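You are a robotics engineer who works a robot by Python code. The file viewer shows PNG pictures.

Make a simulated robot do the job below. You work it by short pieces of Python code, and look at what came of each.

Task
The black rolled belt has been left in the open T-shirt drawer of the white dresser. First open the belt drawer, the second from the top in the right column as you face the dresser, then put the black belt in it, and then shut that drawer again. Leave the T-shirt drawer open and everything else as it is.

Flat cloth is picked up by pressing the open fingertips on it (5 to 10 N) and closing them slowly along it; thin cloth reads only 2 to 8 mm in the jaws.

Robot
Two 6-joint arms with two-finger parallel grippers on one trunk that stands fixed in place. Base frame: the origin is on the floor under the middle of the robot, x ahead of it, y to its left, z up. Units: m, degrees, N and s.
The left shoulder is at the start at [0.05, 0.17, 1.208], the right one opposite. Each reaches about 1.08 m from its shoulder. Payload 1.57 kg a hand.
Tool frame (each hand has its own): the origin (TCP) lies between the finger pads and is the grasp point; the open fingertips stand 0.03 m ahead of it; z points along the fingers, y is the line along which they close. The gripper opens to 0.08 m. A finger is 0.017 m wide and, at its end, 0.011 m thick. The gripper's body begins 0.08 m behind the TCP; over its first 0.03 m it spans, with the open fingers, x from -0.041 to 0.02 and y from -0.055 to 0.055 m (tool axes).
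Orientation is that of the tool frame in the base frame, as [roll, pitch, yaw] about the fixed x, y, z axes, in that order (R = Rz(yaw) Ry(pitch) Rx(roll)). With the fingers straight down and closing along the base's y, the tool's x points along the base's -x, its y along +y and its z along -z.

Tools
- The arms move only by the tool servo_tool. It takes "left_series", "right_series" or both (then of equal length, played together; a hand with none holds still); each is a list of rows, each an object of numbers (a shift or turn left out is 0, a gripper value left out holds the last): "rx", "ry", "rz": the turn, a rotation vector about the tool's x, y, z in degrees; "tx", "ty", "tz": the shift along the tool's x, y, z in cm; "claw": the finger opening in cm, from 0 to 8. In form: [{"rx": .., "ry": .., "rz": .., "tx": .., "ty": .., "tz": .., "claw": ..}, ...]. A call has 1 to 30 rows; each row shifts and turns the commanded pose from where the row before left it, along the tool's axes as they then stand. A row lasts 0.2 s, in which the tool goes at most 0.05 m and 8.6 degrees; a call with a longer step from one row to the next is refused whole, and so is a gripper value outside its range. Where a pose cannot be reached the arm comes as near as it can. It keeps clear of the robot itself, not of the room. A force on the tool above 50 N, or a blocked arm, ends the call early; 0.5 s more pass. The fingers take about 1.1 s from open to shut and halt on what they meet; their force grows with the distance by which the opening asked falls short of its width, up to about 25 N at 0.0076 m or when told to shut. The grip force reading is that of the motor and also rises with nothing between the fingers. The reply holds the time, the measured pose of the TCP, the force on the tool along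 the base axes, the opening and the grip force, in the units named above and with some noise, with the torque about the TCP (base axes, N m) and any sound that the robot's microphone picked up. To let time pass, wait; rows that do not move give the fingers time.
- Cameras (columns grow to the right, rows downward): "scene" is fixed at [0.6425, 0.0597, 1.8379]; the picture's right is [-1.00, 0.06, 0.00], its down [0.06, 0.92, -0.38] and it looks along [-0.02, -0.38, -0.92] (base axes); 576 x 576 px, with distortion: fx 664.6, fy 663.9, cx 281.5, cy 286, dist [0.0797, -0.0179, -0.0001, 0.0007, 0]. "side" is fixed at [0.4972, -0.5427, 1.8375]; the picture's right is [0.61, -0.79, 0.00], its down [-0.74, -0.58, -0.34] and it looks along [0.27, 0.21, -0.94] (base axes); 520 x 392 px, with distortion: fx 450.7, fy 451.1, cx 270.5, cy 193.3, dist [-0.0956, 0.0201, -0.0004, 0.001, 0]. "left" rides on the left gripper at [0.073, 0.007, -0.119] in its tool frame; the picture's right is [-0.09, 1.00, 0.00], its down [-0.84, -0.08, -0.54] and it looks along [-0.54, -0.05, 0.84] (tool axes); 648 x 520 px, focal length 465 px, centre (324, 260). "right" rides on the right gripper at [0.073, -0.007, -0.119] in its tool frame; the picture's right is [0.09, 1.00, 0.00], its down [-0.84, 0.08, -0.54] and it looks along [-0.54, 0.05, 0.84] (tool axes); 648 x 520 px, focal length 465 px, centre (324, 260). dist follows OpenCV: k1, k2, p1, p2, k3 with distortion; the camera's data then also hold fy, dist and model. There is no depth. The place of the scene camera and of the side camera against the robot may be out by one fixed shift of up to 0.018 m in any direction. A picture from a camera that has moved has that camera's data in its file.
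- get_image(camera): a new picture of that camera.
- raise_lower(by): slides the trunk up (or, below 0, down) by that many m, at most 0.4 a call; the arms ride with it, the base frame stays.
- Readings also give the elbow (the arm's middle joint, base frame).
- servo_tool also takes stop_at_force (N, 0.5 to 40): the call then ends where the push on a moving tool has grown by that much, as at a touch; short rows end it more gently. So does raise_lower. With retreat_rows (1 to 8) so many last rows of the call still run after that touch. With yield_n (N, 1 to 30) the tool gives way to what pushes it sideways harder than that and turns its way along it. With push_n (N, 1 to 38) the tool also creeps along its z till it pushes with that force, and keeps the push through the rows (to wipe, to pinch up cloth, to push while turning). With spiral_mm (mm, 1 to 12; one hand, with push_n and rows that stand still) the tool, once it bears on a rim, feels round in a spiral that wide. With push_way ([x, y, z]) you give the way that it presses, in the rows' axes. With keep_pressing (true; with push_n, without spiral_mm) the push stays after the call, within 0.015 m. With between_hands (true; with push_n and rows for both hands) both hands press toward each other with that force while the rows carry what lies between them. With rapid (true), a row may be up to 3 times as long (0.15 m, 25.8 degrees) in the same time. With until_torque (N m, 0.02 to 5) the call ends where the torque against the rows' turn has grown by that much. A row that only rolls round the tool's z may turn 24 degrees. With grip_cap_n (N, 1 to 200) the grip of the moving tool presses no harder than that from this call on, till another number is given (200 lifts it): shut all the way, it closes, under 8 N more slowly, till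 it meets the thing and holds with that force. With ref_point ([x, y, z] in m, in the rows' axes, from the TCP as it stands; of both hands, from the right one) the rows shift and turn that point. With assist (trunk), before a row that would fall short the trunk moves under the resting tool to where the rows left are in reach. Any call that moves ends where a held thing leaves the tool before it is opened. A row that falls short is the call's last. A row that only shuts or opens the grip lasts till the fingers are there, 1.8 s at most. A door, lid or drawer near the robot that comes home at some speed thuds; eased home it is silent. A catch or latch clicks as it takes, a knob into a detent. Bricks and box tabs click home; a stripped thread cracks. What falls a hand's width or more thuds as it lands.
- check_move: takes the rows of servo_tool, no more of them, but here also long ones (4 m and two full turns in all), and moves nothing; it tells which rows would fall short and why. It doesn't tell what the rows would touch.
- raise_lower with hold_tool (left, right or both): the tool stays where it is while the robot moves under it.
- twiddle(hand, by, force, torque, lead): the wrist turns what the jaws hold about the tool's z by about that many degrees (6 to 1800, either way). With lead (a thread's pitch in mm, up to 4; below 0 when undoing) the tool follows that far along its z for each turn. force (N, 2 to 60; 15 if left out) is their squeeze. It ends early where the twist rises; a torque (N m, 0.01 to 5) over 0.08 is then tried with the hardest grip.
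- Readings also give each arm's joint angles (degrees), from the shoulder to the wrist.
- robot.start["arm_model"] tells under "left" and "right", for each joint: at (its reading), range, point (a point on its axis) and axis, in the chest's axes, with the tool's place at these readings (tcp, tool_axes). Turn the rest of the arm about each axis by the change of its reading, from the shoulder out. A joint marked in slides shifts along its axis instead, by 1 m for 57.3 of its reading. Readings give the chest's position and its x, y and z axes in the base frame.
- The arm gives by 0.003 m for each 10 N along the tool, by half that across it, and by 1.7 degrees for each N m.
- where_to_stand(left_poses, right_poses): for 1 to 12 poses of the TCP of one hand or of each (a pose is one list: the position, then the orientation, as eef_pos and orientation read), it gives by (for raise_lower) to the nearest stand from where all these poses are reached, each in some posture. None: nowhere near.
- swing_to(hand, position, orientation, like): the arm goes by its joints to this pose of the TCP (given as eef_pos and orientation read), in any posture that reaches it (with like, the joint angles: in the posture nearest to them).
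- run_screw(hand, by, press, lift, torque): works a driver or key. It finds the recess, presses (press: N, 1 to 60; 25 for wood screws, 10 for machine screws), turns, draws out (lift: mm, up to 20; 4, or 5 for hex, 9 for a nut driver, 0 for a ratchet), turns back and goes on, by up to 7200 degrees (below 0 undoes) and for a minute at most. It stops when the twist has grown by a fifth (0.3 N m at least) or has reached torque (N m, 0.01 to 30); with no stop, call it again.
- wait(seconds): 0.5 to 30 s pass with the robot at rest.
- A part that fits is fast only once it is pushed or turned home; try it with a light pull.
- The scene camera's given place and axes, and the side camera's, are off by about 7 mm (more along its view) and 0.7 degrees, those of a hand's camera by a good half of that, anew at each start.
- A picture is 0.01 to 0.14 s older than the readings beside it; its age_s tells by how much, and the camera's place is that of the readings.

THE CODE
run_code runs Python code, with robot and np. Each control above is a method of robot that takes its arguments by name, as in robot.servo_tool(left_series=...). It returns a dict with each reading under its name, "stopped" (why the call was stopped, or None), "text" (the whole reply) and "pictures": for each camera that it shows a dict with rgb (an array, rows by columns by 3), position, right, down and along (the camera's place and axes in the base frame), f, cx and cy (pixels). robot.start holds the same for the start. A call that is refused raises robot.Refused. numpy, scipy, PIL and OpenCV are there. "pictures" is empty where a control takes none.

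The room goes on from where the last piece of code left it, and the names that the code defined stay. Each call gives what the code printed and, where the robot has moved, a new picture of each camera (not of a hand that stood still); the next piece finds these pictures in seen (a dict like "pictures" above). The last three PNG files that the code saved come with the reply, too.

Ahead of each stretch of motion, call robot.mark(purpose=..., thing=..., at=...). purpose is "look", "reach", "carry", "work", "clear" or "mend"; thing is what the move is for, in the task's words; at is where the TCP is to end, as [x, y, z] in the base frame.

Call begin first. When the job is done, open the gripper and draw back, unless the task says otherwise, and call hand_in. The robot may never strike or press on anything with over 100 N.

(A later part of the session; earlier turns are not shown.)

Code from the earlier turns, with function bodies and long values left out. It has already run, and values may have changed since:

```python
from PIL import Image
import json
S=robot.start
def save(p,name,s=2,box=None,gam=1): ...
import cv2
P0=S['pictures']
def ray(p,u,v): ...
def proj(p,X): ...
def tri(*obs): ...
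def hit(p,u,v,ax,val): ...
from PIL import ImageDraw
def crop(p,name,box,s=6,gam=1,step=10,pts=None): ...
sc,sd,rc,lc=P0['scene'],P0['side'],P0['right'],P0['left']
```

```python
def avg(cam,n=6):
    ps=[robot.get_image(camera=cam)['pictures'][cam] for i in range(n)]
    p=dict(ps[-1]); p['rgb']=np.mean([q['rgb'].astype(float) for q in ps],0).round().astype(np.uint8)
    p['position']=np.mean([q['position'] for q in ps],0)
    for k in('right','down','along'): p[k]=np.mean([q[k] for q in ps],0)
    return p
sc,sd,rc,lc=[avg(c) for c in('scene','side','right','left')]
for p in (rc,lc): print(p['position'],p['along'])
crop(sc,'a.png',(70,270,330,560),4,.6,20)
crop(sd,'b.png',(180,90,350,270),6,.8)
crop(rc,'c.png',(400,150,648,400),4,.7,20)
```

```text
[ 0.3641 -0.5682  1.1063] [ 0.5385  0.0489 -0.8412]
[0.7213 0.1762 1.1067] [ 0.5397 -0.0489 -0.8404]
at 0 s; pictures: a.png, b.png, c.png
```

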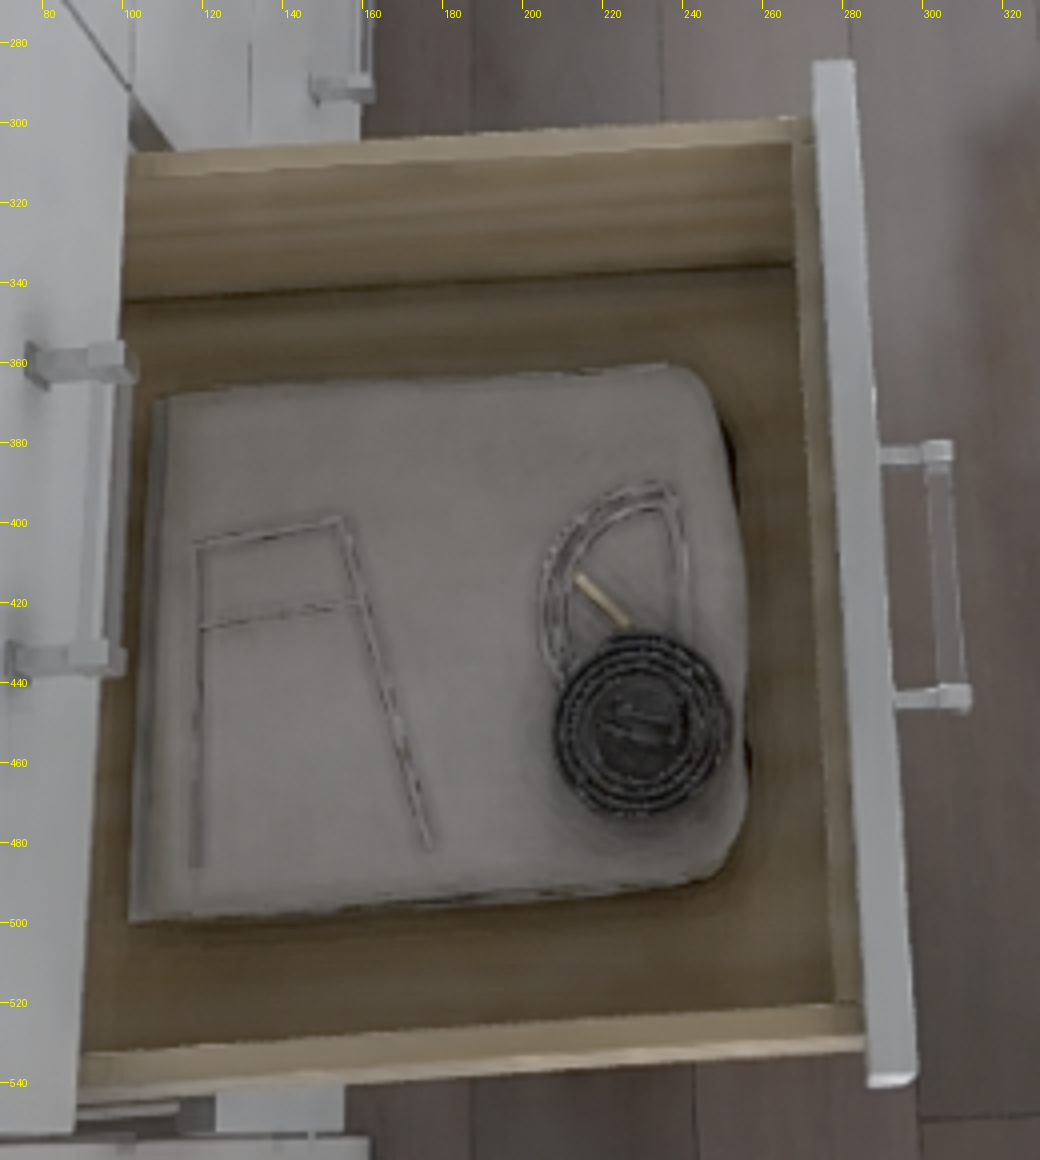

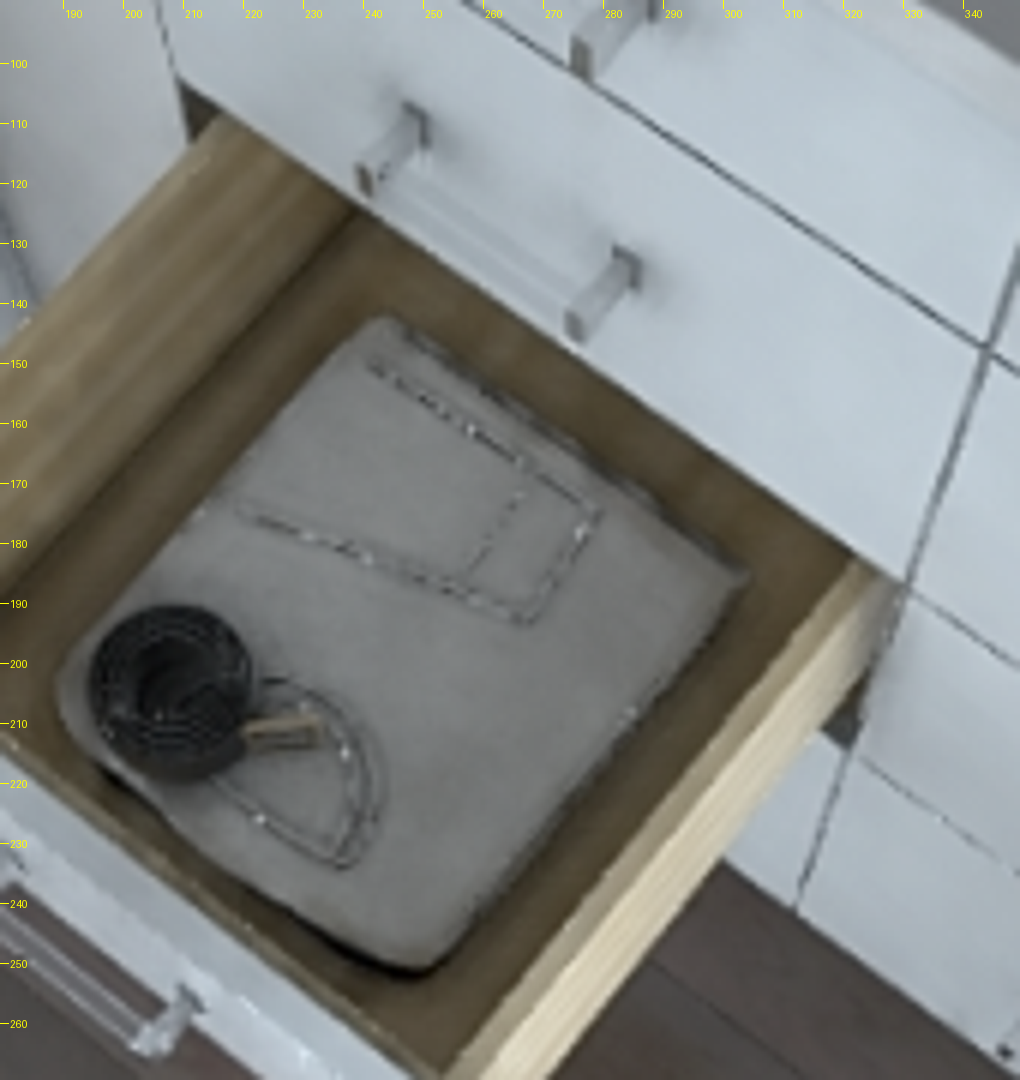

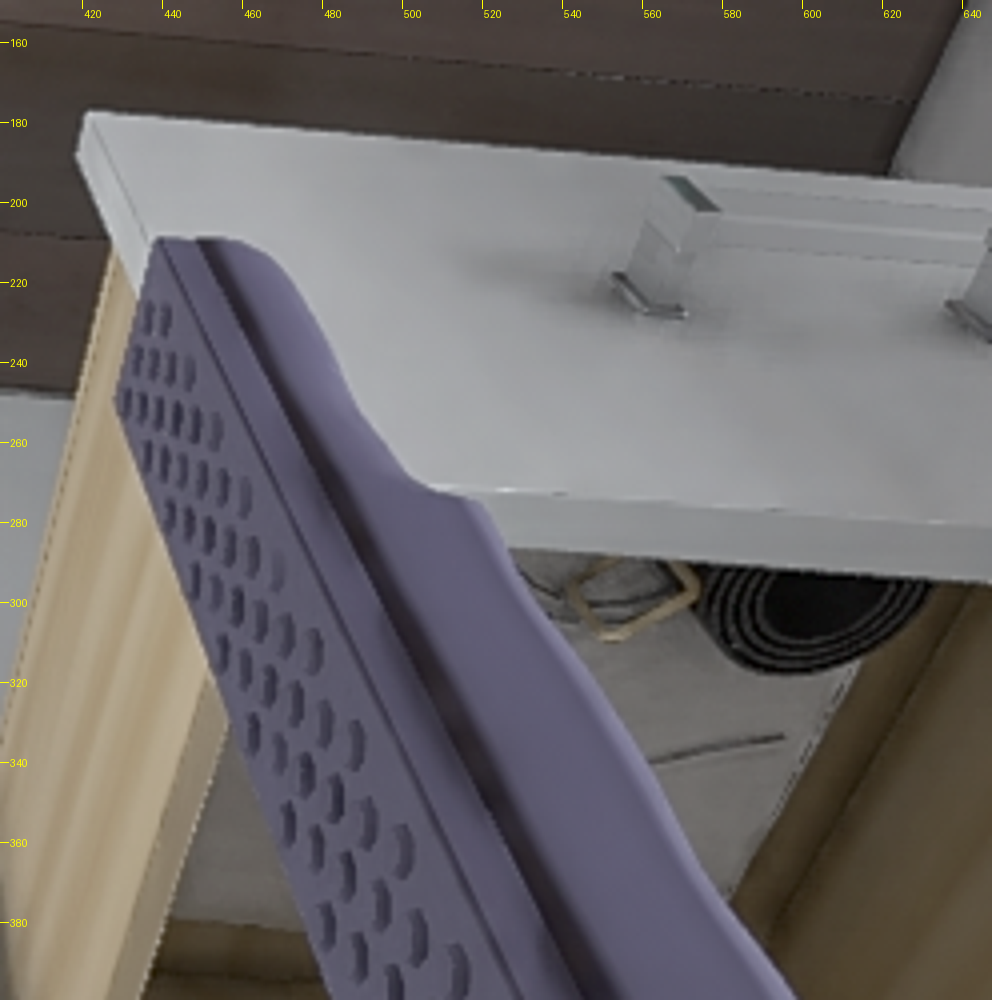

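```python
from scipy.spatial.transform import Rotation as Rot
from scipy.optimize import least_squares
cams={'sc':sc,'sd':sd,'rc':rc,'lc':lc}
obs={
'd1a':{'sc':(73,44),'sd':(458,222)},'d1b':{'sc':(72,106),'sd':(409,188.5)},
'd2a':{'sc':(109,126.5),'sd':(424.5,247.5)},'d2b':{'sc':(107,181.5),'sd':(383.5,220)},
'd3a':{'sc':(137,194),'sd':(396.3,268.3),'rc':(223.5,364)},'d3b':{'sc':(136,241),'sd':(363.3,244.5),'rc':(295.3,370)},
'd4a':{'sc':(161,250.5),'sd':(374,284.5),'rc':(248.3,262.5)},'d4b':{'sc':(160.5,292),'sd':(347,265),'rc':(301.5,266.5)},
'l2a':{'sc':(101.5,361),'sd':(275.3,144)},'l2b':{'sc':(98.7,434),'sd':(240,119.3)},
'c12':{'sc':(59.7,232.5),'sd':(344,148)},'c23':{'sc':(101.7,292),'sd':(330.7,187.5),'rc':(403.5,459)},
'c34':{'sd':(321.3,214.3),'rc':(383.5,341)},'cbot':{'sd':(312,241),'rc':(368,245.5)},
's1':{'sc':(119,405.7),'sd':(279,175),'lc':(46.5,197)},'s2':{'sc':(154.7,399.3),'sd':(267.3,193.3),'lc':(20,149)},
's3':{'sc':(176.7,481.3),'sd':(220,175),'lc':(128.5,101),'rc':(595.5,333.5)},'s4':{'sc':(118.3,486),'sd':(241,150),'lc':(154.5,184)},
'ftop':{'sc':(282.7,284.5),'sd':(254.5,283)},'ftopb':{'sc':(272.7,284.5),'sd':(259,278.3)},
'fbot':{'sd':(257,296),'rc':(421.5,177.3)},
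'ftopL':{'sc':(298.3,538.5),'sd':(131.5,185.5)},
'oh':{'sc':(307.3,382.3),'sd':(204.5,265),'rc':(572,198)},
'buck':{'sc':(213.5,413.5),'sd':(232,209.5),'rc':(551,308)},
'cl':{'sd':(208.7,102.5),'sc':(88,548)},
}
names=list(obs);cn=list(cams)
def adj(p,d):
    R=Rot.from_rotvec(d[3:]).as_matrix();q=dict(p)
    q['position']=p['position']+d[:3]
    for k in('right','down','along'):q[k]=R@p[k]
    return q
X0=np.array([tri(*[(cams[c],*uv) for c,uv in obs[n].items()])[0] for n in names])
def res(x):
    D=x[:24].reshape(4,6);sh=x[24:27];X=x[27:].reshape(-1,3);r=[]
    C={c:adj(cams[c],D[i]+(np.r_[sh,0,0,0] if i<2 else 0)) for i,c in enumerate(cn)}
    for j,n in enumerate(names):
        for c,uv in obs[n].items(): r+=list((proj(C[c],X[j])[0]-uv)/.6)
    for i in range(4):
        s=1 if i<2 else .55
        r+=list(D[i,:3]/(.005*s))+list(D[i,3:]/(np.radians(.45)*s))
    r+=list(sh/.008)
    g=lambda n:X[names.index(n)]
    for a,b in(('d1a','d1b'),('d2a','d2b'),('d3a','d3b'),('d4a','d4b'),('l2a','l2b'),('l2b','d2a'),('ftop','ftopL')): r.append((g(a)[2]-g(b)[2])/.001)
    for a,b in(('d1a','d2a'),('d2a','d3a'),('d3a','d4a'),('d1b','d2b'),('d2b','d3b'),('d3b','d4b'),('c12','c23'),('c23','c34'),('c34','cbot'),('ftop','fbot')): r+=list((g(a)[:2]-g(b)[:2])/.001)
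    return np.array(r)
sol=least_squares(res,np.r_[np.zeros(27),X0.ravel()],loss='soft_l1',x_scale=.01)
x=sol.x;D=x[:24].reshape(4,6);sh=x[24:27];X=x[27:].reshape(-1,3)
print(np.c_[D[:,:3]*1000,np.degrees(D[:,3:])].round(2),sh)
C={c:adj(cams[c],D[i]+(np.r_[sh,0,0,0] if i<2 else 0)) for i,c in enumerate(cn)}
DS={c:D[i]+(np.r_[sh,0,0,0] if i<2 else 0) for i,c in enumerate(cn)}
for j,n in enumerate(names): print(n,X[j].round(4),{c:(proj(C[c],X[j])[0]-uv).round(1).tolist() for c,uv in obs[n].items()})
print('belt top',tri((C['sc'],229,452),(C['sd'],207.3,202.7)))
```

```text
[[ 1.02  1.28 -2.36  0.67 -0.16  0.03]
 [ 0.43 -0.34  5.71  0.22 -0.42  0.16]
 [ 0.8   0.14 -1.44  0.24 -0.05 -0.07]
 [-1.33 -0.42  0.82 -0.07  0.08 -0.09]] [0.00408804 0.00240381 0.00489015]
d1a [ 0.9202 -0.6763  1.0251] {'sc': [1.0, -0.2], 'sd': [0.2, -0.3]}
d1b [ 0.9187 -0.563   1.0253] {'sc': [-0.3, 0.2], 'sd': [-0.2, 0.1]}
d2a [ 0.9196 -0.6766  0.8161] {'sc': [-0.1, -0.3], 'sd': [-0.6, 0.0]}
d2b [ 0.9189 -0.5625  0.8158] {'sc': [0.4, -0.5], 'sd': [0.2, -0.4]}
d3a [ 0.9188 -0.6769  0.5712] {'sc': [0.3, -0.3], 'sd': [0.2, -0.4], 'rc': [0.1, 0.3]}
d3b [ 0.919  -0.5626  0.5718] {'sc': [0.2, 0.1], 'sd': [0.5, -0.4], 'rc': [-0.2, -0.8]}
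d4a [ 0.9185 -0.6772  0.2745] {'sc': [-0.0, 0.5], 'sd': [0.1, -0.2], 'rc': [-0.1, 0.1]}
d4b [ 0.9187 -0.5629  0.2744] {'sc': [0.1, 0.1], 'sd': [0.4, -0.4], 'rc': [0.3, 0.1]}
l2a [ 0.9167 -0.2345  0.8167] {'sc': [-0.1, 0.1], 'sd': [-0.1, 0.3]}
l2b [ 0.9156 -0.1204  0.8166] {'sc': [-0.1, 0.3], 'sd': [0.3, 1.1]}
c12 [ 0.9523 -0.3993  0.9449] {'sc': [-0.1, 0.1], 'sd': [0.2, 0.1]}
c23 [ 0.9525 -0.3994  0.7001] {'sc': [-0.2, 0.0], 'sd': [-0.2, 0.1], 'rc': [-0.2, 0.0]}
c34 [ 0.9531 -0.3999  0.454 ] {'sd': [-0.2, 0.5], 'rc': [0.2, 0.1]}
cbot [ 0.9533 -0.4     0.106 ] {'sd': [-0.2, 0.4], 'rc': [0.2, 0.1]}
s1 [ 0.9532 -0.225   0.5298] {'sc': [0.2, -0.1], 'sd': [-0.1, 0.2], 'lc': [0.1, 0.2]}
s2 [ 0.8854 -0.2334  0.526 ] {'sc': [-0.3, 0.2], 'sd': [0.5, -0.3], 'lc': [-0.1, -0.4]}
s3 [ 0.8399 -0.0742  0.5278] {'sc': [0.4, 0.3], 'sd': [-0.5, -0.5], 'lc': [-0.1, -0.0], 'rc': [-0.6, 0.2]}
s4 [ 0.949  -0.0739  0.5283] {'sc': [0.4, -0.1], 'sd': [0.1, -0.2], 'lc': [0.1, 0.1]}
ftop [ 0.6209 -0.3974  0.6911] {'sc': [-0.5, 0.1], 'sd': [-0.2, 0.9]}
ftopb [ 0.6388 -0.398   0.693 ] {'sc': [-0.1, -0.0], 'sd': [-0.2, 0.1]}
fbot [ 0.6209 -0.3975  0.4596] {'sd': [-0.1, -0.1], 'rc': [-0.0, -0.0]}
ftopL [0.6219 0.0418 0.6909] {'sc': [0.0, -0.1], 'sd': [-0.2, -0.2]}
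oh [ 0.5841 -0.2369  0.5786] {'sc': [-0.9, -0.1], 'sd': [-1.0, 0.5], 'rc': [0.0, -0.0]}
buck [ 0.7663 -0.1909  0.5642] {'sc': [-0.4, -0.1], 'sd': [0.1, 0.2], 'rc': [0.3, -0.2]}
cl [0.9505 0.0343 0.7093] {'sd': [0.6, -0.5], 'sc': [0.3, 0.1]}
belt top (array([ 0.7377, -0.1171,  0.5629]), [0.0003, 0.0003])
at 0 s; pictures: none, as the robot has not moved
```

```python
print('left wall corner at filler',hit(C['lc'],362,83,0,.952),hit(C['lc'],480,440,0,.952))
print('left wall floor',hit(C['sd'],102.4,261.6,2,0),hit(C['sd'],149,210,2,0),hit(C['lc'],359,10,2,0))
print('right wall floor',hit(C['sc'],170,240,2,0),hit(C['sc'],500,222,2,0), hit(C['rc'],190,10,2,0))
print('right wall at dresser',hit(C['sc'],110,95,0,.953))
print('mirror corner',tri((C['sc'],350,127.5),(C['rc'],91,49)))
print('box top',tri((C['sc'],272.7,298.7),(C['sd'],259.5,276)), tri((C['sc'],267.5,305),(C['sd'],253,269)))
print('floor line',hit(C['sc'],267.5,335.5,1,-.365),hit(C['sc'],267.5,335.5,0,.652), hit(C['sd'],170,201,1,.008))
print('base',hit(C['sc'],414,427,2,.1),tri((C['sc'],486,536),(C['sd'],84,317.5)))
print('belt dia',hit(C['sc'],207.7,453,2,.563),hit(C['sc'],251,452,2,.563),hit(C['sc'],229,473.5,2,.563),hit(C['sc'],218,453,2,.563),hit(C['sc'],241,452,2,.563))
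for rows in ([{'tz':3}],[{'tz':10}],[{'tz':40}],[{'tz':-10}]):
    print(robot.check_move(right_series=rows)['text'])
print(robot.where_to_stand(right_poses=[[.915,-.62,.817,90,0,90]])['text'])
print(robot.where_to_stand(right_poses=[[.738,-.117,.565,180,0,180]])['text'])
crop(sc,'a.png',(330,0,576,200),5,.7,20)
crop(sd,'b.png',(0,0,160,120),7,.7,20)
crop(sd,'c.png',(140,340,320,392),6,.7,20)
```

```text
left wall corner at filler [0.952  0.238  0.0387] [0.952  0.2413 0.9437]
left wall floor [0.3679 0.2479 0.    ] [0.6583 0.2474 0.    ] [0.8131 0.2413 0.    ]
right wall floor [ 0.9386 -0.8425  0.    ] [-0.0747 -0.8403  0.    ] [ 0.4772 -0.8365  0.    ]
right wall at dresser [ 0.953  -0.8452  0.6893]
mirror corner (array([ 0.4527, -0.7751,  0.6346]), [0.001, 0.001])
box top (array([ 0.6451, -0.3884,  0.6475]), [0.0055, 0.0055]) (array([ 0.6511, -0.3672,  0.6682]), [0.0007, 0.0007])
floor line [ 0.6545 -0.365   0.4853] [ 0.652  -0.2106  0.9737] [0.6819 0.008  0.4839]
base [ 0.2917 -0.2176  0.1   ] (array([0.2022, 0.05  , 0.2579]), [0.0012, 0.0012])
belt dia [ 0.7778 -0.1179  0.563 ] [ 0.6969 -0.1146  0.563 ] [ 0.7391 -0.0786  0.563 ] [ 0.7586 -0.1167  0.563 ] [ 0.7156 -0.1158  0.563 ]
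right hand would fall short: row 1 (row 1: the arm can't take that pose from this posture; short by 0.03 m and 0.0 degrees; no clear posture reaches the last pose from here; with assist the robot looks for a place from which the rows are in reach)
right hand would fall short: row 1 (row 1: the arm can't take that pose from this posture; short by 0.099 m and 0.0 degrees; the last pose is in reach with the trunk moved by -0.1 m; with assist the robot looks for a place from which the rows are in reach)
right hand would fall short: row 1 (row 1: the arm can't take that pose from this posture; short by 0.399 m and 0.0 degrees; the last pose is in reach with the trunk moved by -0.4 m; with assist the robot looks for a place from which the rows are in reach)
right hand would fall short: row 1 (row 1: the arm can't take that pose from this posture; short by 0.101 m and 0.0 degrees; the last pose is in reach with the trunk moved by 0.1 m; with assist the robot looks for a place from which the rows are in reach)
by: None
by: None
at 0 s; pictures: scene, side, a.png, b.png, c.png
```

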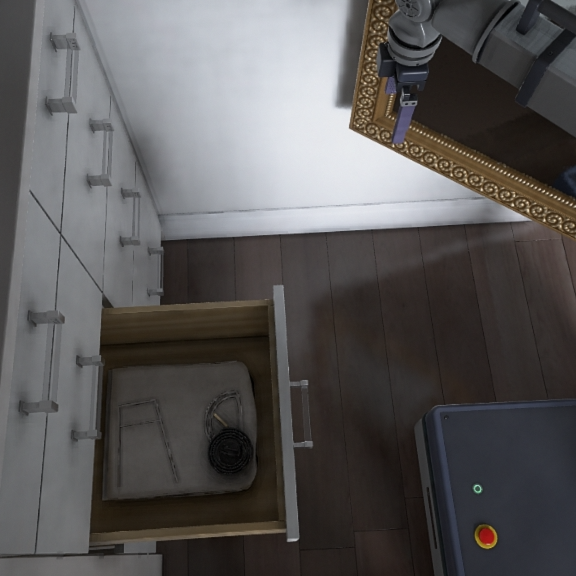

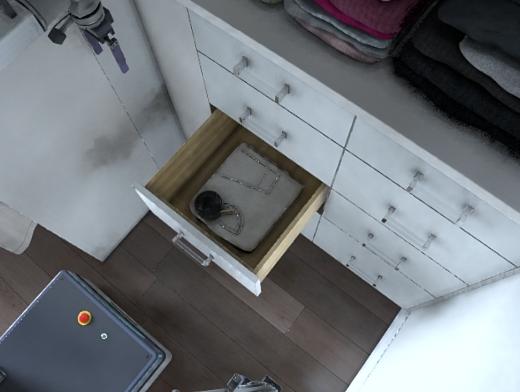

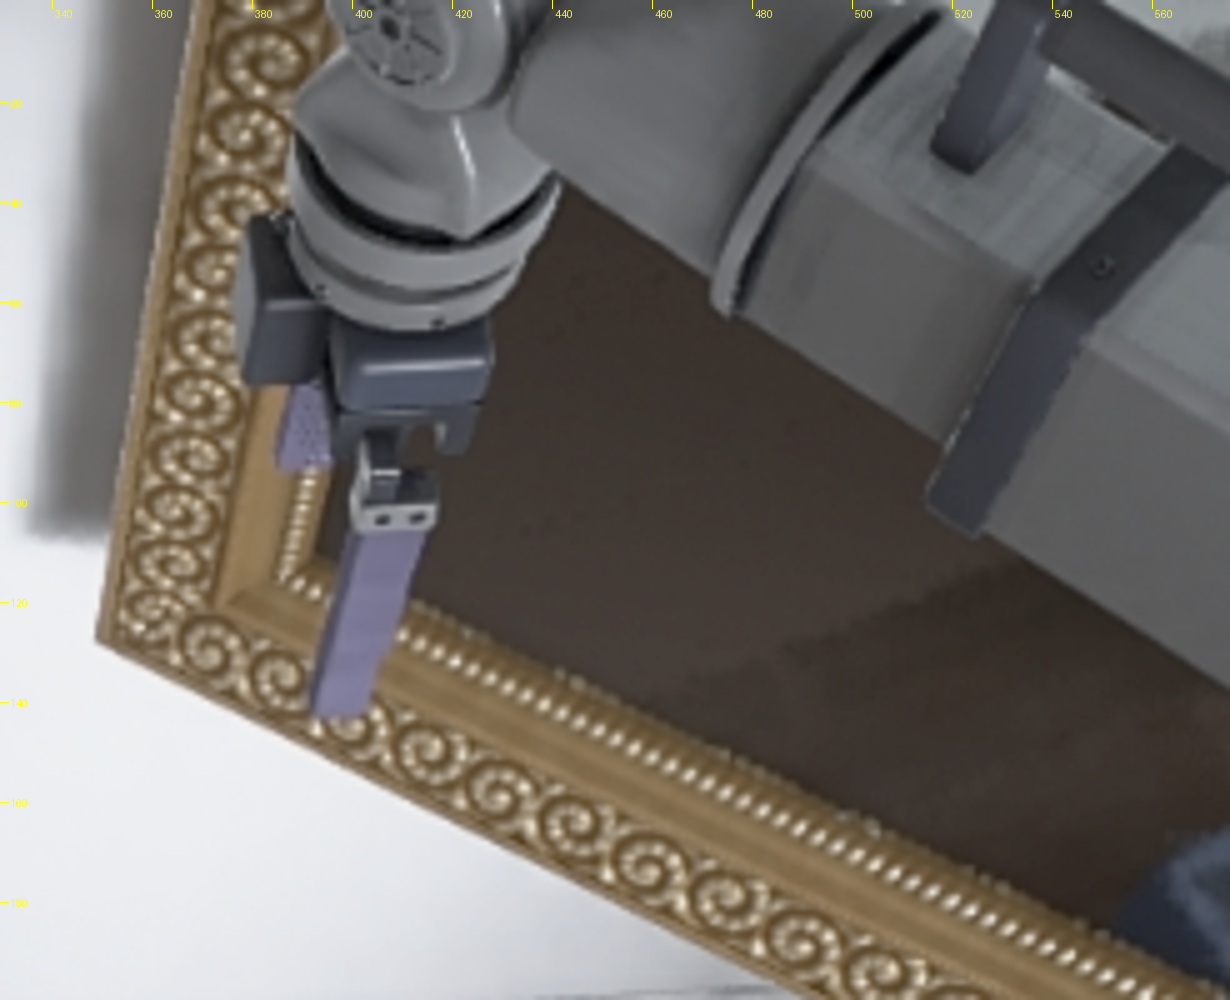

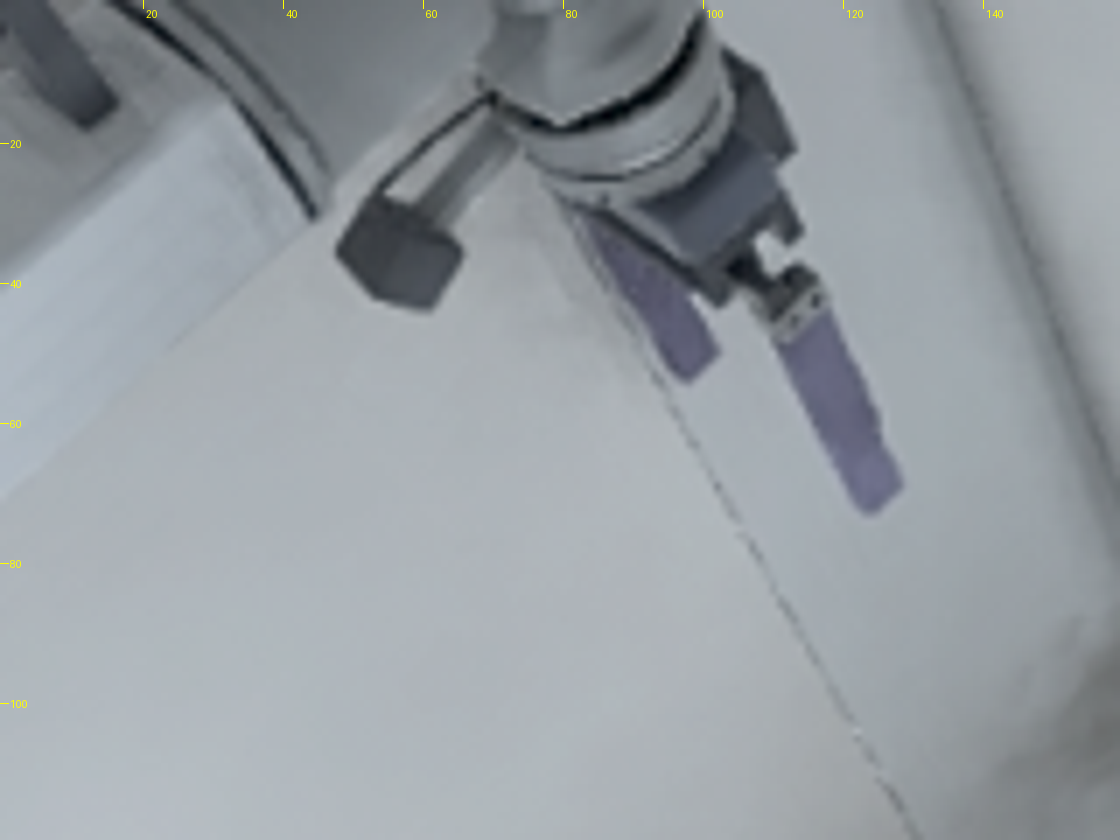

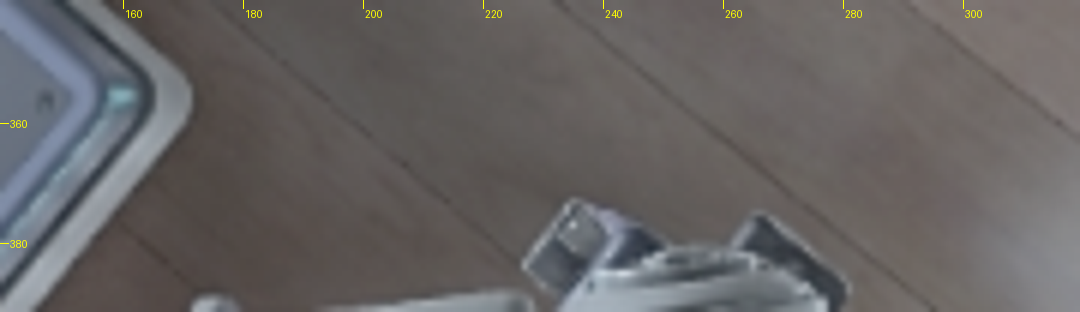

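```python
def armsec(p,u,v,sh,tip):
    o,r=ray(p,u,v); a=np.array(tip)-sh; a/=np.linalg.norm(a); n=np.cross(a,[0,0,1.])
    o2=np.array([(o-sh)@n,(o-sh)[2]]); r2=np.array([r@n,r[2]])
    out=[]
    for s in(1,-1):   # on the diagonals
        t=(s*o2[0]-o2[1])/(r2[1]-s*r2[0]); out.append(((o2+t*r2).round(3),round(float((o+t*r-sh)@a),3)))
    r2n=r2/np.linalg.norm(r2)
    return out, round(abs(o2[0]*r2n[1]-o2[1]*r2n[0]),3)
shR=np.array([.05,-.17,1.209]);tR=[.4386,-.5626,1.209];shL=np.array([.05,.17,1.209]);tL=[.793,.169,1.209]
for uv in[(441,35),(471,55),(474,63),(480,63),(514,86),(515,101),(525,107),(574,137),(492,33),(535,55),(550,70),(574,84)]: print(uv,armsec(C['sc'],*uv,shR,tR))
for uv in[(44,31),(40,34),(2,68),(30,15),(2,37)]: print(uv,armsec(C['sd'],*uv,shL,tL))
for z in (.586,.576,.566,.56): print(z,robot.where_to_stand(right_poses=[[.738,-.117,z,180,0,180]])['text'])
for z in (.808,.818,.828): 
  for o in([90,0,90],[-90,0,-90]): print(z,o,robot.where_to_stand(right_poses=[[.915,-.62,z]+o])['text'])
```

```text
(441, 35) ([(array([-0.02, -0.02]), 0.504), (array([-0.298,  0.298]), 0.382)], np.float64(0.029))
(471, 55) ([(array([-0.021, -0.021]), 0.459), (array([-0.3,  0.3]), 0.358)], np.float64(0.029))
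(474, 63) ([(array([-0.024, -0.024]), 0.45), (array([-0.326,  0.326]), 0.346)], np.float64(0.034))
(480, 63) ([(array([-0.022, -0.022]), 0.444), (array([-0.31,  0.31]), 0.348)], np.float64(0.031))
(514, 86) ([(array([-0.023, -0.023]), 0.395), (array([-0.314,  0.314]), 0.323)], np.float64(0.032))
(515, 101) ([(array([-0.032, -0.032]), 0.383), (array([-0.365,  0.365]), 0.306)], np.float64(0.045))
(525, 107) ([(array([-0.031, -0.031]), 0.37), (array([-0.364,  0.364]), 0.301)], np.float64(0.044))
(574, 137) ([(array([-0.03, -0.03]), 0.304), (array([-0.359,  0.359]), 0.275)], np.float64(0.043))
(492, 33) ([(array([0.002, 0.002]), 0.453), (array([ 0.05, -0.05]), 0.469)], np.float64(0.002))
(535, 55) ([(array([0.005, 0.005]), 0.396), (array([ 0.17, -0.17]), 0.435)], np.float64(0.007))
(550, 70) ([(array([0.001, 0.001]), 0.372), (array([ 0.038, -0.038]), 0.379)], np.float64(0.002))
(574, 84) ([(array([0.002, 0.002]), 0.341), (array([ 0.056, -0.056]), 0.349)], np.float64(0.003))
(44, 31) ([(array([-1.176, -1.176]), 0.967), (array([ 0.023, -0.023]), 0.64)], np.float64(0.032))
(40, 34) ([(array([-1.115, -1.115]), 0.925), (array([ 0.022, -0.022]), 0.631)], np.float64(0.031))
(2, 68) ([(array([-1.175, -1.175]), 0.682), (array([ 0.023, -0.023]), 0.536)], np.float64(0.032))
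(30, 15) ([(array([0.05, 0.05]), 0.628), (array([-0.003,  0.003]), 0.642)], np.float64(0.004))
(2, 37) ([(array([0.076, 0.076]), 0.562), (array([-0.005,  0.005]), 0.576)], np.float64(0.006))
0.586 by: None
0.576 by: None
0.566 by: None
0.56 by: None
0.808 [90, 0, 90] by: -0.4
0.808 [-90, 0, -90] by: -0.4
0.818 [90, 0, 90] by: None
0.818 [-90, 0, -90] by: None
0.828 [90, 0, 90] by: None
0.828 [-90, 0, -90] by: None
at 0 s; pictures: scene, side
```

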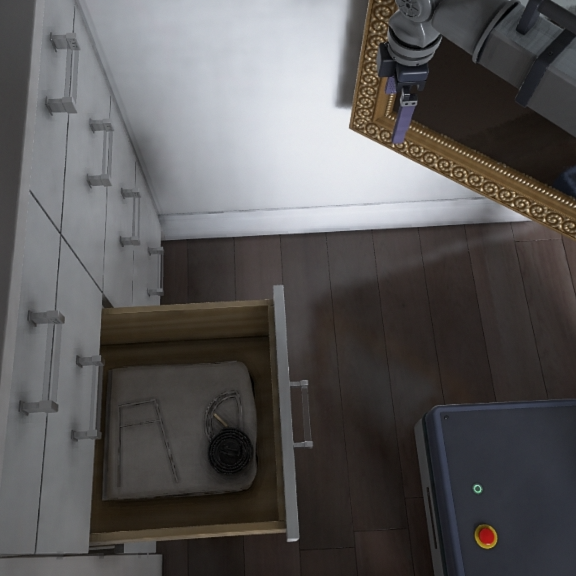

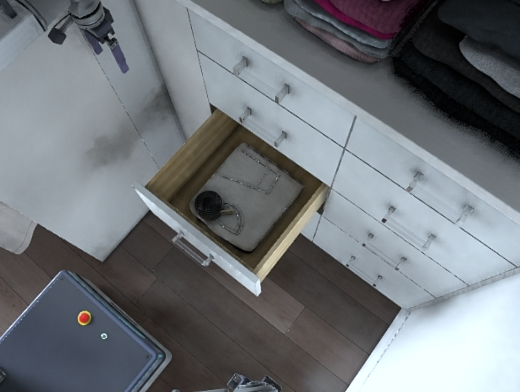

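```python
AM=S['arm_model']['right']
def fk(q,chest):
    R=np.eye(3);t=np.zeros(3)
    for i in range(7):
        d=q[i]-AM['at'][i];a=np.array(AM['axis'][i],float);p=np.array(AM['point'][i],float)
        if not a.any(): continue
        a/=np.linalg.norm(a)
        if AM['slides'][i]: Ri=np.eye(3);ti=a*d/57.3
        else: Ri=Rot.from_rotvec(a*np.radians(d)).as_matrix();ti=p-Ri@p
        t=t+R@ti;R=R@Ri
    return R@np.array(AM['tcp'])+t+chest, R@np.array(AM['tool_axes']).T
def pose(r,h='right'):
    return np.array(r[h+'_eef_pos']),Rot.from_euler('xyz',r[h+'_orientation'],degrees=True).as_matrix()
L=.22
def ik(p,R,q0):
    W=p-L*R[:,2]; d=W[:2]-[.05,-.17]; rad=np.linalg.norm(d)
    q=np.array(q0,float); q[0]=-np.degrees(np.arctan2(d[1],d[0])); e=(rad-.3995)*57.3; q[2]=q[3]=e/2
    def f(w):
        qq=q.copy();qq[4:]=w; return Rot.from_matrix(fk(qq,0)[1].T@R).as_rotvec()
    q[4:]=least_squares(f,q[4:]).x
    return q
def rows_from(p,R,poses,claws=None):
    rows=[]
    for i,(p1,R1) in enumerate(poses):
        t=R.T@(p1-p)*100; r=np.degrees(Rot.from_matrix(R.T@R1).as_rotvec())
        row=dict(tx=t[0],ty=t[1],tz=t[2],rx=r[0],ry=r[1],rz=r[2])
        if claws is not None: row['claw']=claws[i]
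        rows.append({k:round(float(v),3) for k,v in row.items()}); p,R=p1,R1
    return rows
def stat(rows):
    return len(rows),max(np.linalg.norm([r.get(k,0) for k in('tx','ty','tz')]) for r in rows).round(2),max(np.linalg.norm([r.get(k,0) for k in('rx','ry','rz')]) for r in rows).round(2)
def ease(n,a=.25):
    t=(np.arange(n)+.5)/n; v=np.minimum(1,np.minimum(t,1-t)/a); return np.cumsum(v)/v.sum()
RH=np.array([[0,1,0],[0,0,1],[1,0,0.]]).T
def plan_joint(r,Wxy,R1,n,qg=None):
    p,R=pose(r); q0=np.array(r['right_joint angles']); W0=p-L*R[:,2]
    q1=ik(np.r_[Wxy,W0[2]]+L*R1[:,2],R1,q0 if qg is None else qg)
    E0=fk(q0,0)[1].T@R; e0=Rot.from_matrix(E0).as_rotvec()
    out=[]
    for s in ease(n):
        q=q0+(q1-q0)*s; Rs=fk(q,0)[1]@Rot.from_rotvec(e0*(1-s)).as_matrix()
        W=W0+(np.r_[Wxy,W0[2]]-W0)*s
        # keep the tool's turn in step with the arm's true bearing
        d=W[:2]-[.05,-.17]; dq=-np.degrees(np.arctan2(d[1],d[0]))-q[0]-(1-s)*(-np.degrees(np.arctan2(W0[1]+.17,W0[0]-.05))-q0[0])
        Rs=Rot.from_euler('z',-dq,degrees=True).as_matrix()@Rs
        out.append((W+L*Rs[:,2],Rs))
    return out,q1
print(fk(S['right_joint angles'],np.array(S['chest position']))[0],S['right_eef_pos'])
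ps,q1=plan_joint(S,[.84-L,-.62],RH,22,[38,0,9,9,90,-40,0]);print(q1.round(1))
for p,R in ps[::3]+ps[-1:]: print(p.round(3),R[:,2].round(2))
rows=rows_from(*pose(S),ps);print(stat(rows));print(robot.check_move(right_series=rows)['text'])
for z in (.589,.588,.489): print(z,robot.where_to_stand(right_poses=[[.738,-.117,z,180,0,180]])['text'])
```

```text
[ 0.43773235 -0.56091358  0.98879981] [0.4386, -0.5626, 0.9858]
[ 38.3   0.    9.4   9.4  90.  -38.3   0.1]
[ 0.442 -0.562  0.986] [ 0.01  0.   -1.  ]
[ 0.488 -0.558  0.988] [ 0.15  0.04 -0.99]
[ 0.58  -0.55   1.009] [ 0.43  0.12 -0.89]
[ 0.668 -0.548  1.049] [ 0.68  0.18 -0.71]
[ 0.741 -0.557  1.101] [ 0.86  0.19 -0.48]
[ 0.796 -0.58   1.155] [ 0.96  0.13 -0.23]
[ 0.831 -0.609  1.195] [ 1.    0.04 -0.05]
[ 0.84  -0.62   1.206] [ 1. -0. -0.]
[ 0.84  -0.62   1.206] [ 1. -0. -0.]
(22, np.float64(3.37), np.float64(8.06))
every row is in reach
0.589 by: -0.4
0.588 by: -0.4
0.489 by: -0.5
at 0 s; pictures: scene, side
```

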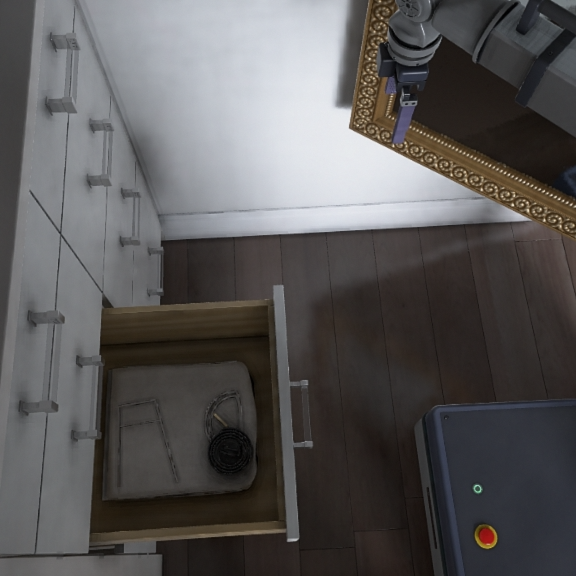

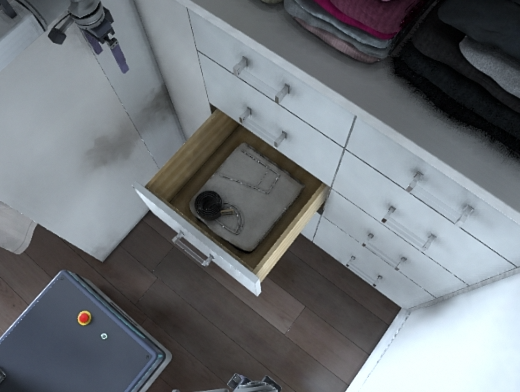

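```python
def show(r):
    print('stopped',r['stopped']); print(r['text'])
robot.mark(purpose='reach',thing='belt drawer handle',at=[.915,-.62,.82])
r=robot.raise_lower(by=-.386); show(r)
if not r['stopped'] and np.linalg.norm(r['left_wrist_force'])<4:
    ps,q1=plan_joint(r,[.84-L,-.62],RH,22,[38,0,9,9,90,-40,0])
    rows=rows_from(*pose(r),ps,list(8-2.5*ease(22)))
    r=robot.servo_tool(right_series=rows); show(r)
```

```text
stopped None
clock: 4.8
left_eef_pos: [0.7932, 0.1691, 0.5992]
left_orientation: [179.9, 0.0, 180.0]
left_wrist_force: [0.5, -0.3, 0.7]
left_moment: [0.01, 0.02, 0.0]
left_width: 0.0797
left_gripper_force: 0.0
left_joint angles: [0.0, 0.0, 9.1, 10.6, 0.0, -90.0, 0.0]
left_elbow: [0.6911, 0.1698, 0.8196]
right_eef_pos: [0.4374, -0.5608, 0.601]
right_orientation: [180.0, -0.2, -180.0]
right_wrist_force: [0.0, -0.1, -0.5]
right_moment: [-0.01, 0.01, 0.0]
right_width: 0.0801
right_gripper_force: 0.1
right_joint angles: [45.2, 0.0, 6.0, 2.6, -0.1, -90.0, -45.2]
right_elbow: [0.3653, -0.4874, 0.8219]
trunk travel left (down, up): [-0.327, 0.643]
chest position: [0.001, 0.0002, 0.8214]
chest axes: [[1.0, 0.0, -0.0005], [0.0, 1.0, 0.0005], [0.0005, -0.0005, 1.0]]
stopped None
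clock: 10.2
left_eef_pos: [0.7934, 0.1691, 0.5991]
left_orientation: [179.9, 0.0, 180.0]
left_wrist_force: [-0.4, 0.6, 0.2]
left_moment: [0.02, 0.03, 0.02]
left_width: 0.0797
left_gripper_force: 0.1
left_joint angles: [0.0, 0.0, 9.1, 10.6, 0.0, -90.0, 0.0]
left_elbow: [0.6931, 0.1668, 0.8216]
right_eef_pos: [0.8405, -0.62, 0.8209]
right_orientation: [89.8, 0.0, 90.2]
right_wrist_force: [0.1, 0.1, 0.9]
right_moment: [-0.01, 0.02, 0.03]
right_width: 0.055
right_gripper_force: 0.1
right_joint angles: [38.3, 0.0, 10.8, 7.8, 90.4, -38.4, -0.5]
right_elbow: [0.5414, -0.5577, 0.8237]
right joints allow a turn about the tool's z of: [170.0, -170.0]
trunk travel left (down, up): [-0.327, 0.643]
chest position: [0.0012, 0.0001, 0.8215]
chest axes: [[1.0, 0.0, -0.0008], [0.0, 1.0, 0.0006], [0.0008, -0.0006, 1.0]]
at 10 s; pictures: scene, right, left, side
```

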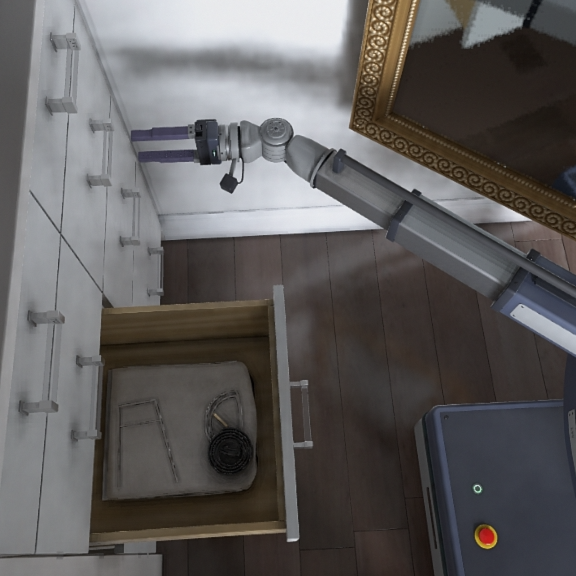

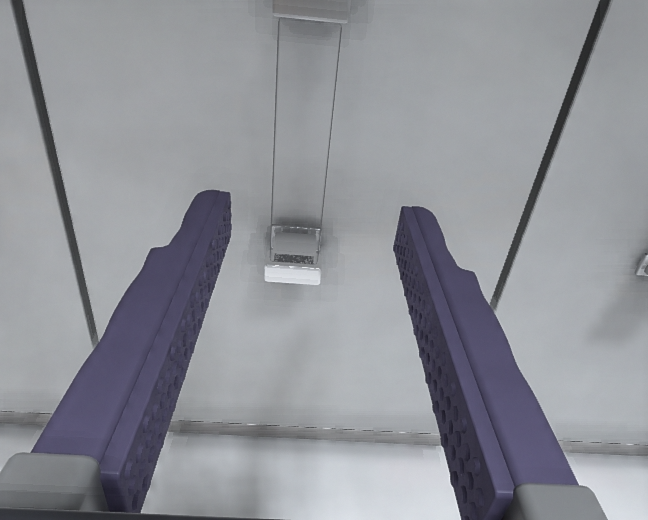

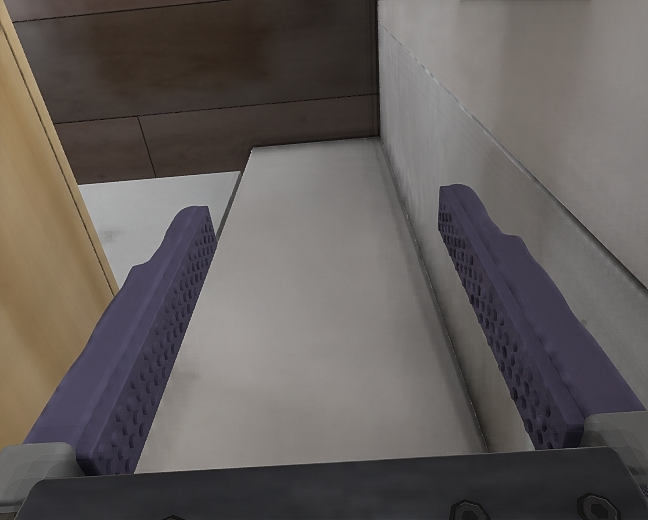

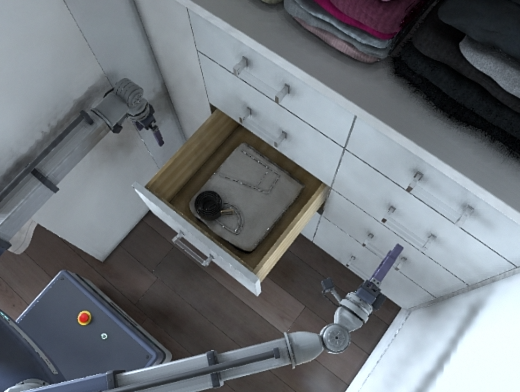

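```python
rc1=avg('right',4); sc1=avg('scene',4); sd1=avg('side',4); lc1=avg('left',2)
print(rc1['position'],rc1['along'])
A=adj(sc1,DS['sc']);B=adj(sd1,DS['sd'])
print('post a front',tri((rc1,292,275),(A,109,126.5),(B,424.5,247.5)))
print('hit',hit(rc1,292,275,0,.919),hit(rc1,311,12,0,.919),hit(rc1,265,266,0,.919),hit(rc1,320,268,0,.919))
print('gaps',hit(rc1,20,10,0,.953),hit(rc1,93,335,0,.953),hit(rc1,603,5,0,.953),hit(rc1,494,305,0,.953))
p,R=pose(r)
tips=[p+R@np.array([0,s*.0275+s*.005,.03]) for s in(1,-1)]
crop(A,'a.png',(80,100,300,210),5,.8,20,proj(A,tips))
crop(rc1,'b.png',(220,0,420,310),4,1,20)
crop(lc1,'c.png',(340,0,648,200),3,1.3,20)
print(hit(lc1,461,0,1,.24),hit(lc1,590,0,1,.24))
```

```text
[ 0.7206 -0.5452  0.8134] [ 0.8408 -0.5385  0.0562]
post a front (array([ 0.9208, -0.6805,  0.8111]), [0.0031, 0.0007, 0.0027])
hit [ 0.919 -0.683  0.811] [ 0.919  -0.5618  0.811 ] [ 0.919  -0.6787  0.797 ] [ 0.919  -0.6773  0.8251]
gaps [ 0.953  -0.5763  0.6829] [ 0.953  -0.7672  0.6825] [ 0.953  -0.5495  0.9383] [ 0.953  -0.7177  0.9398]
[0.7406 0.24   0.4664] [0.7331 0.24   0.5897]
at 10 s; pictures: a.png, b.png, c.png
```

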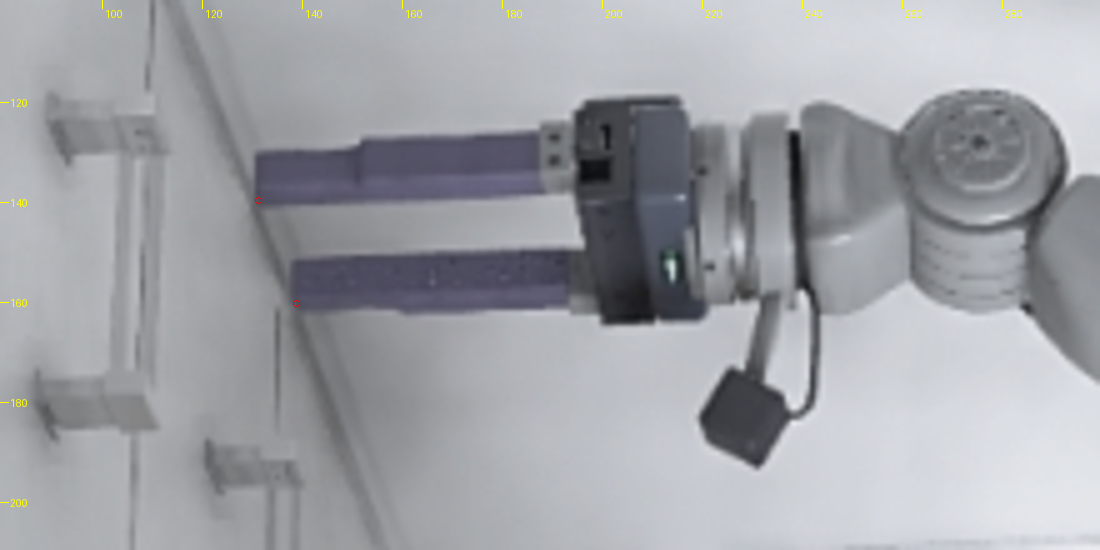

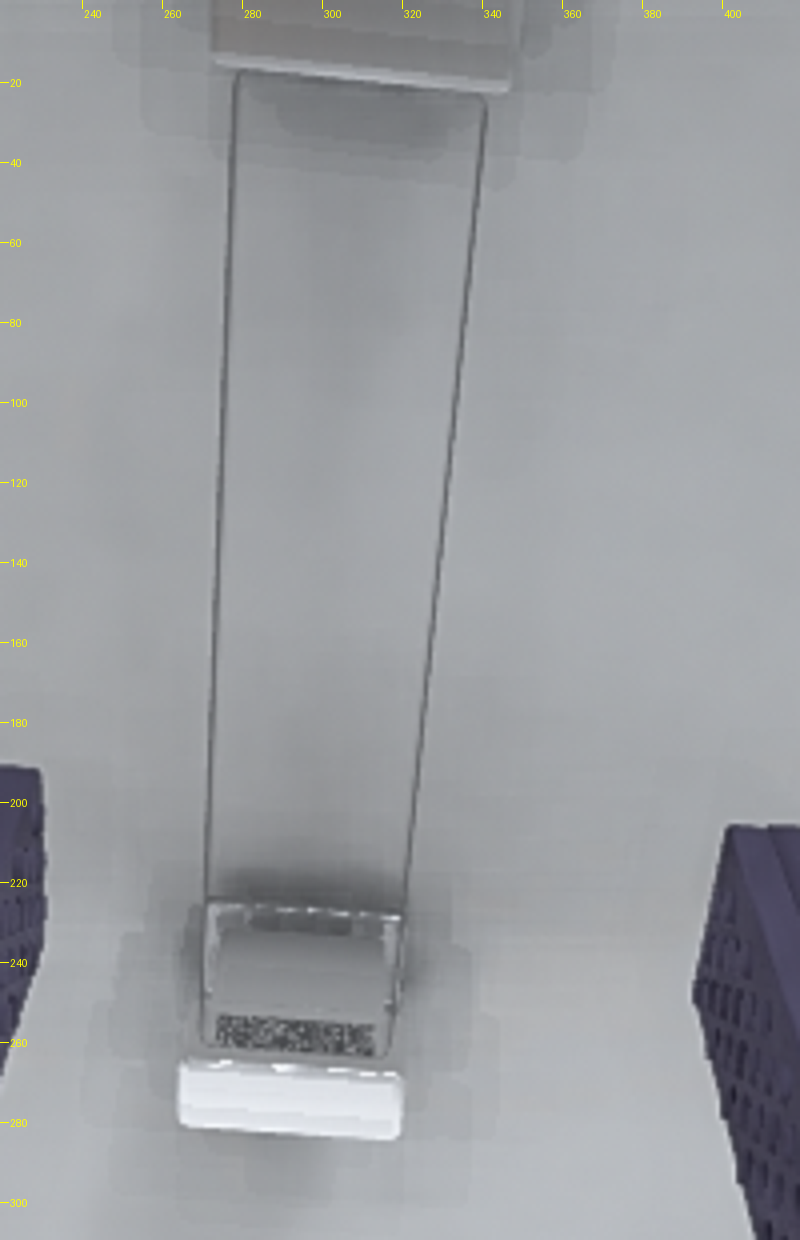

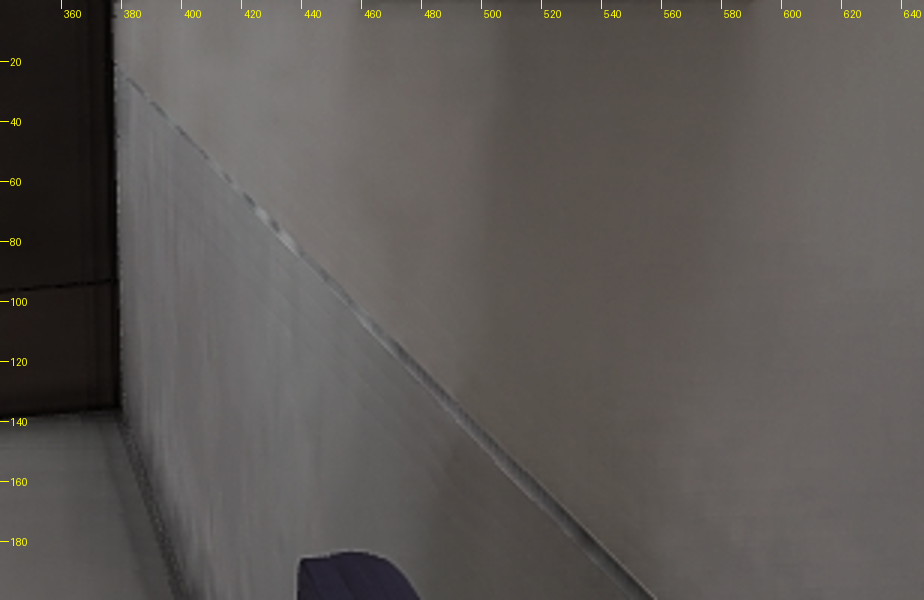

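```python
r1=r
pl,Rl=pose(r1,'left')
tl=[pl+Rl@np.array([0,s*.0455,.03]) for s in(1,-1)]
crop(B,'a.png',(360,225,430,300),12,1,10,proj(B,tips))
crop(B,'b.png',(120,100,190,160),12,1,10,proj(B,tl))
crop(rc1,'c.png',(560,200,648,320),8,1,10)
```

```text
at 10 s; pictures: a.png, b.png, c.png
```

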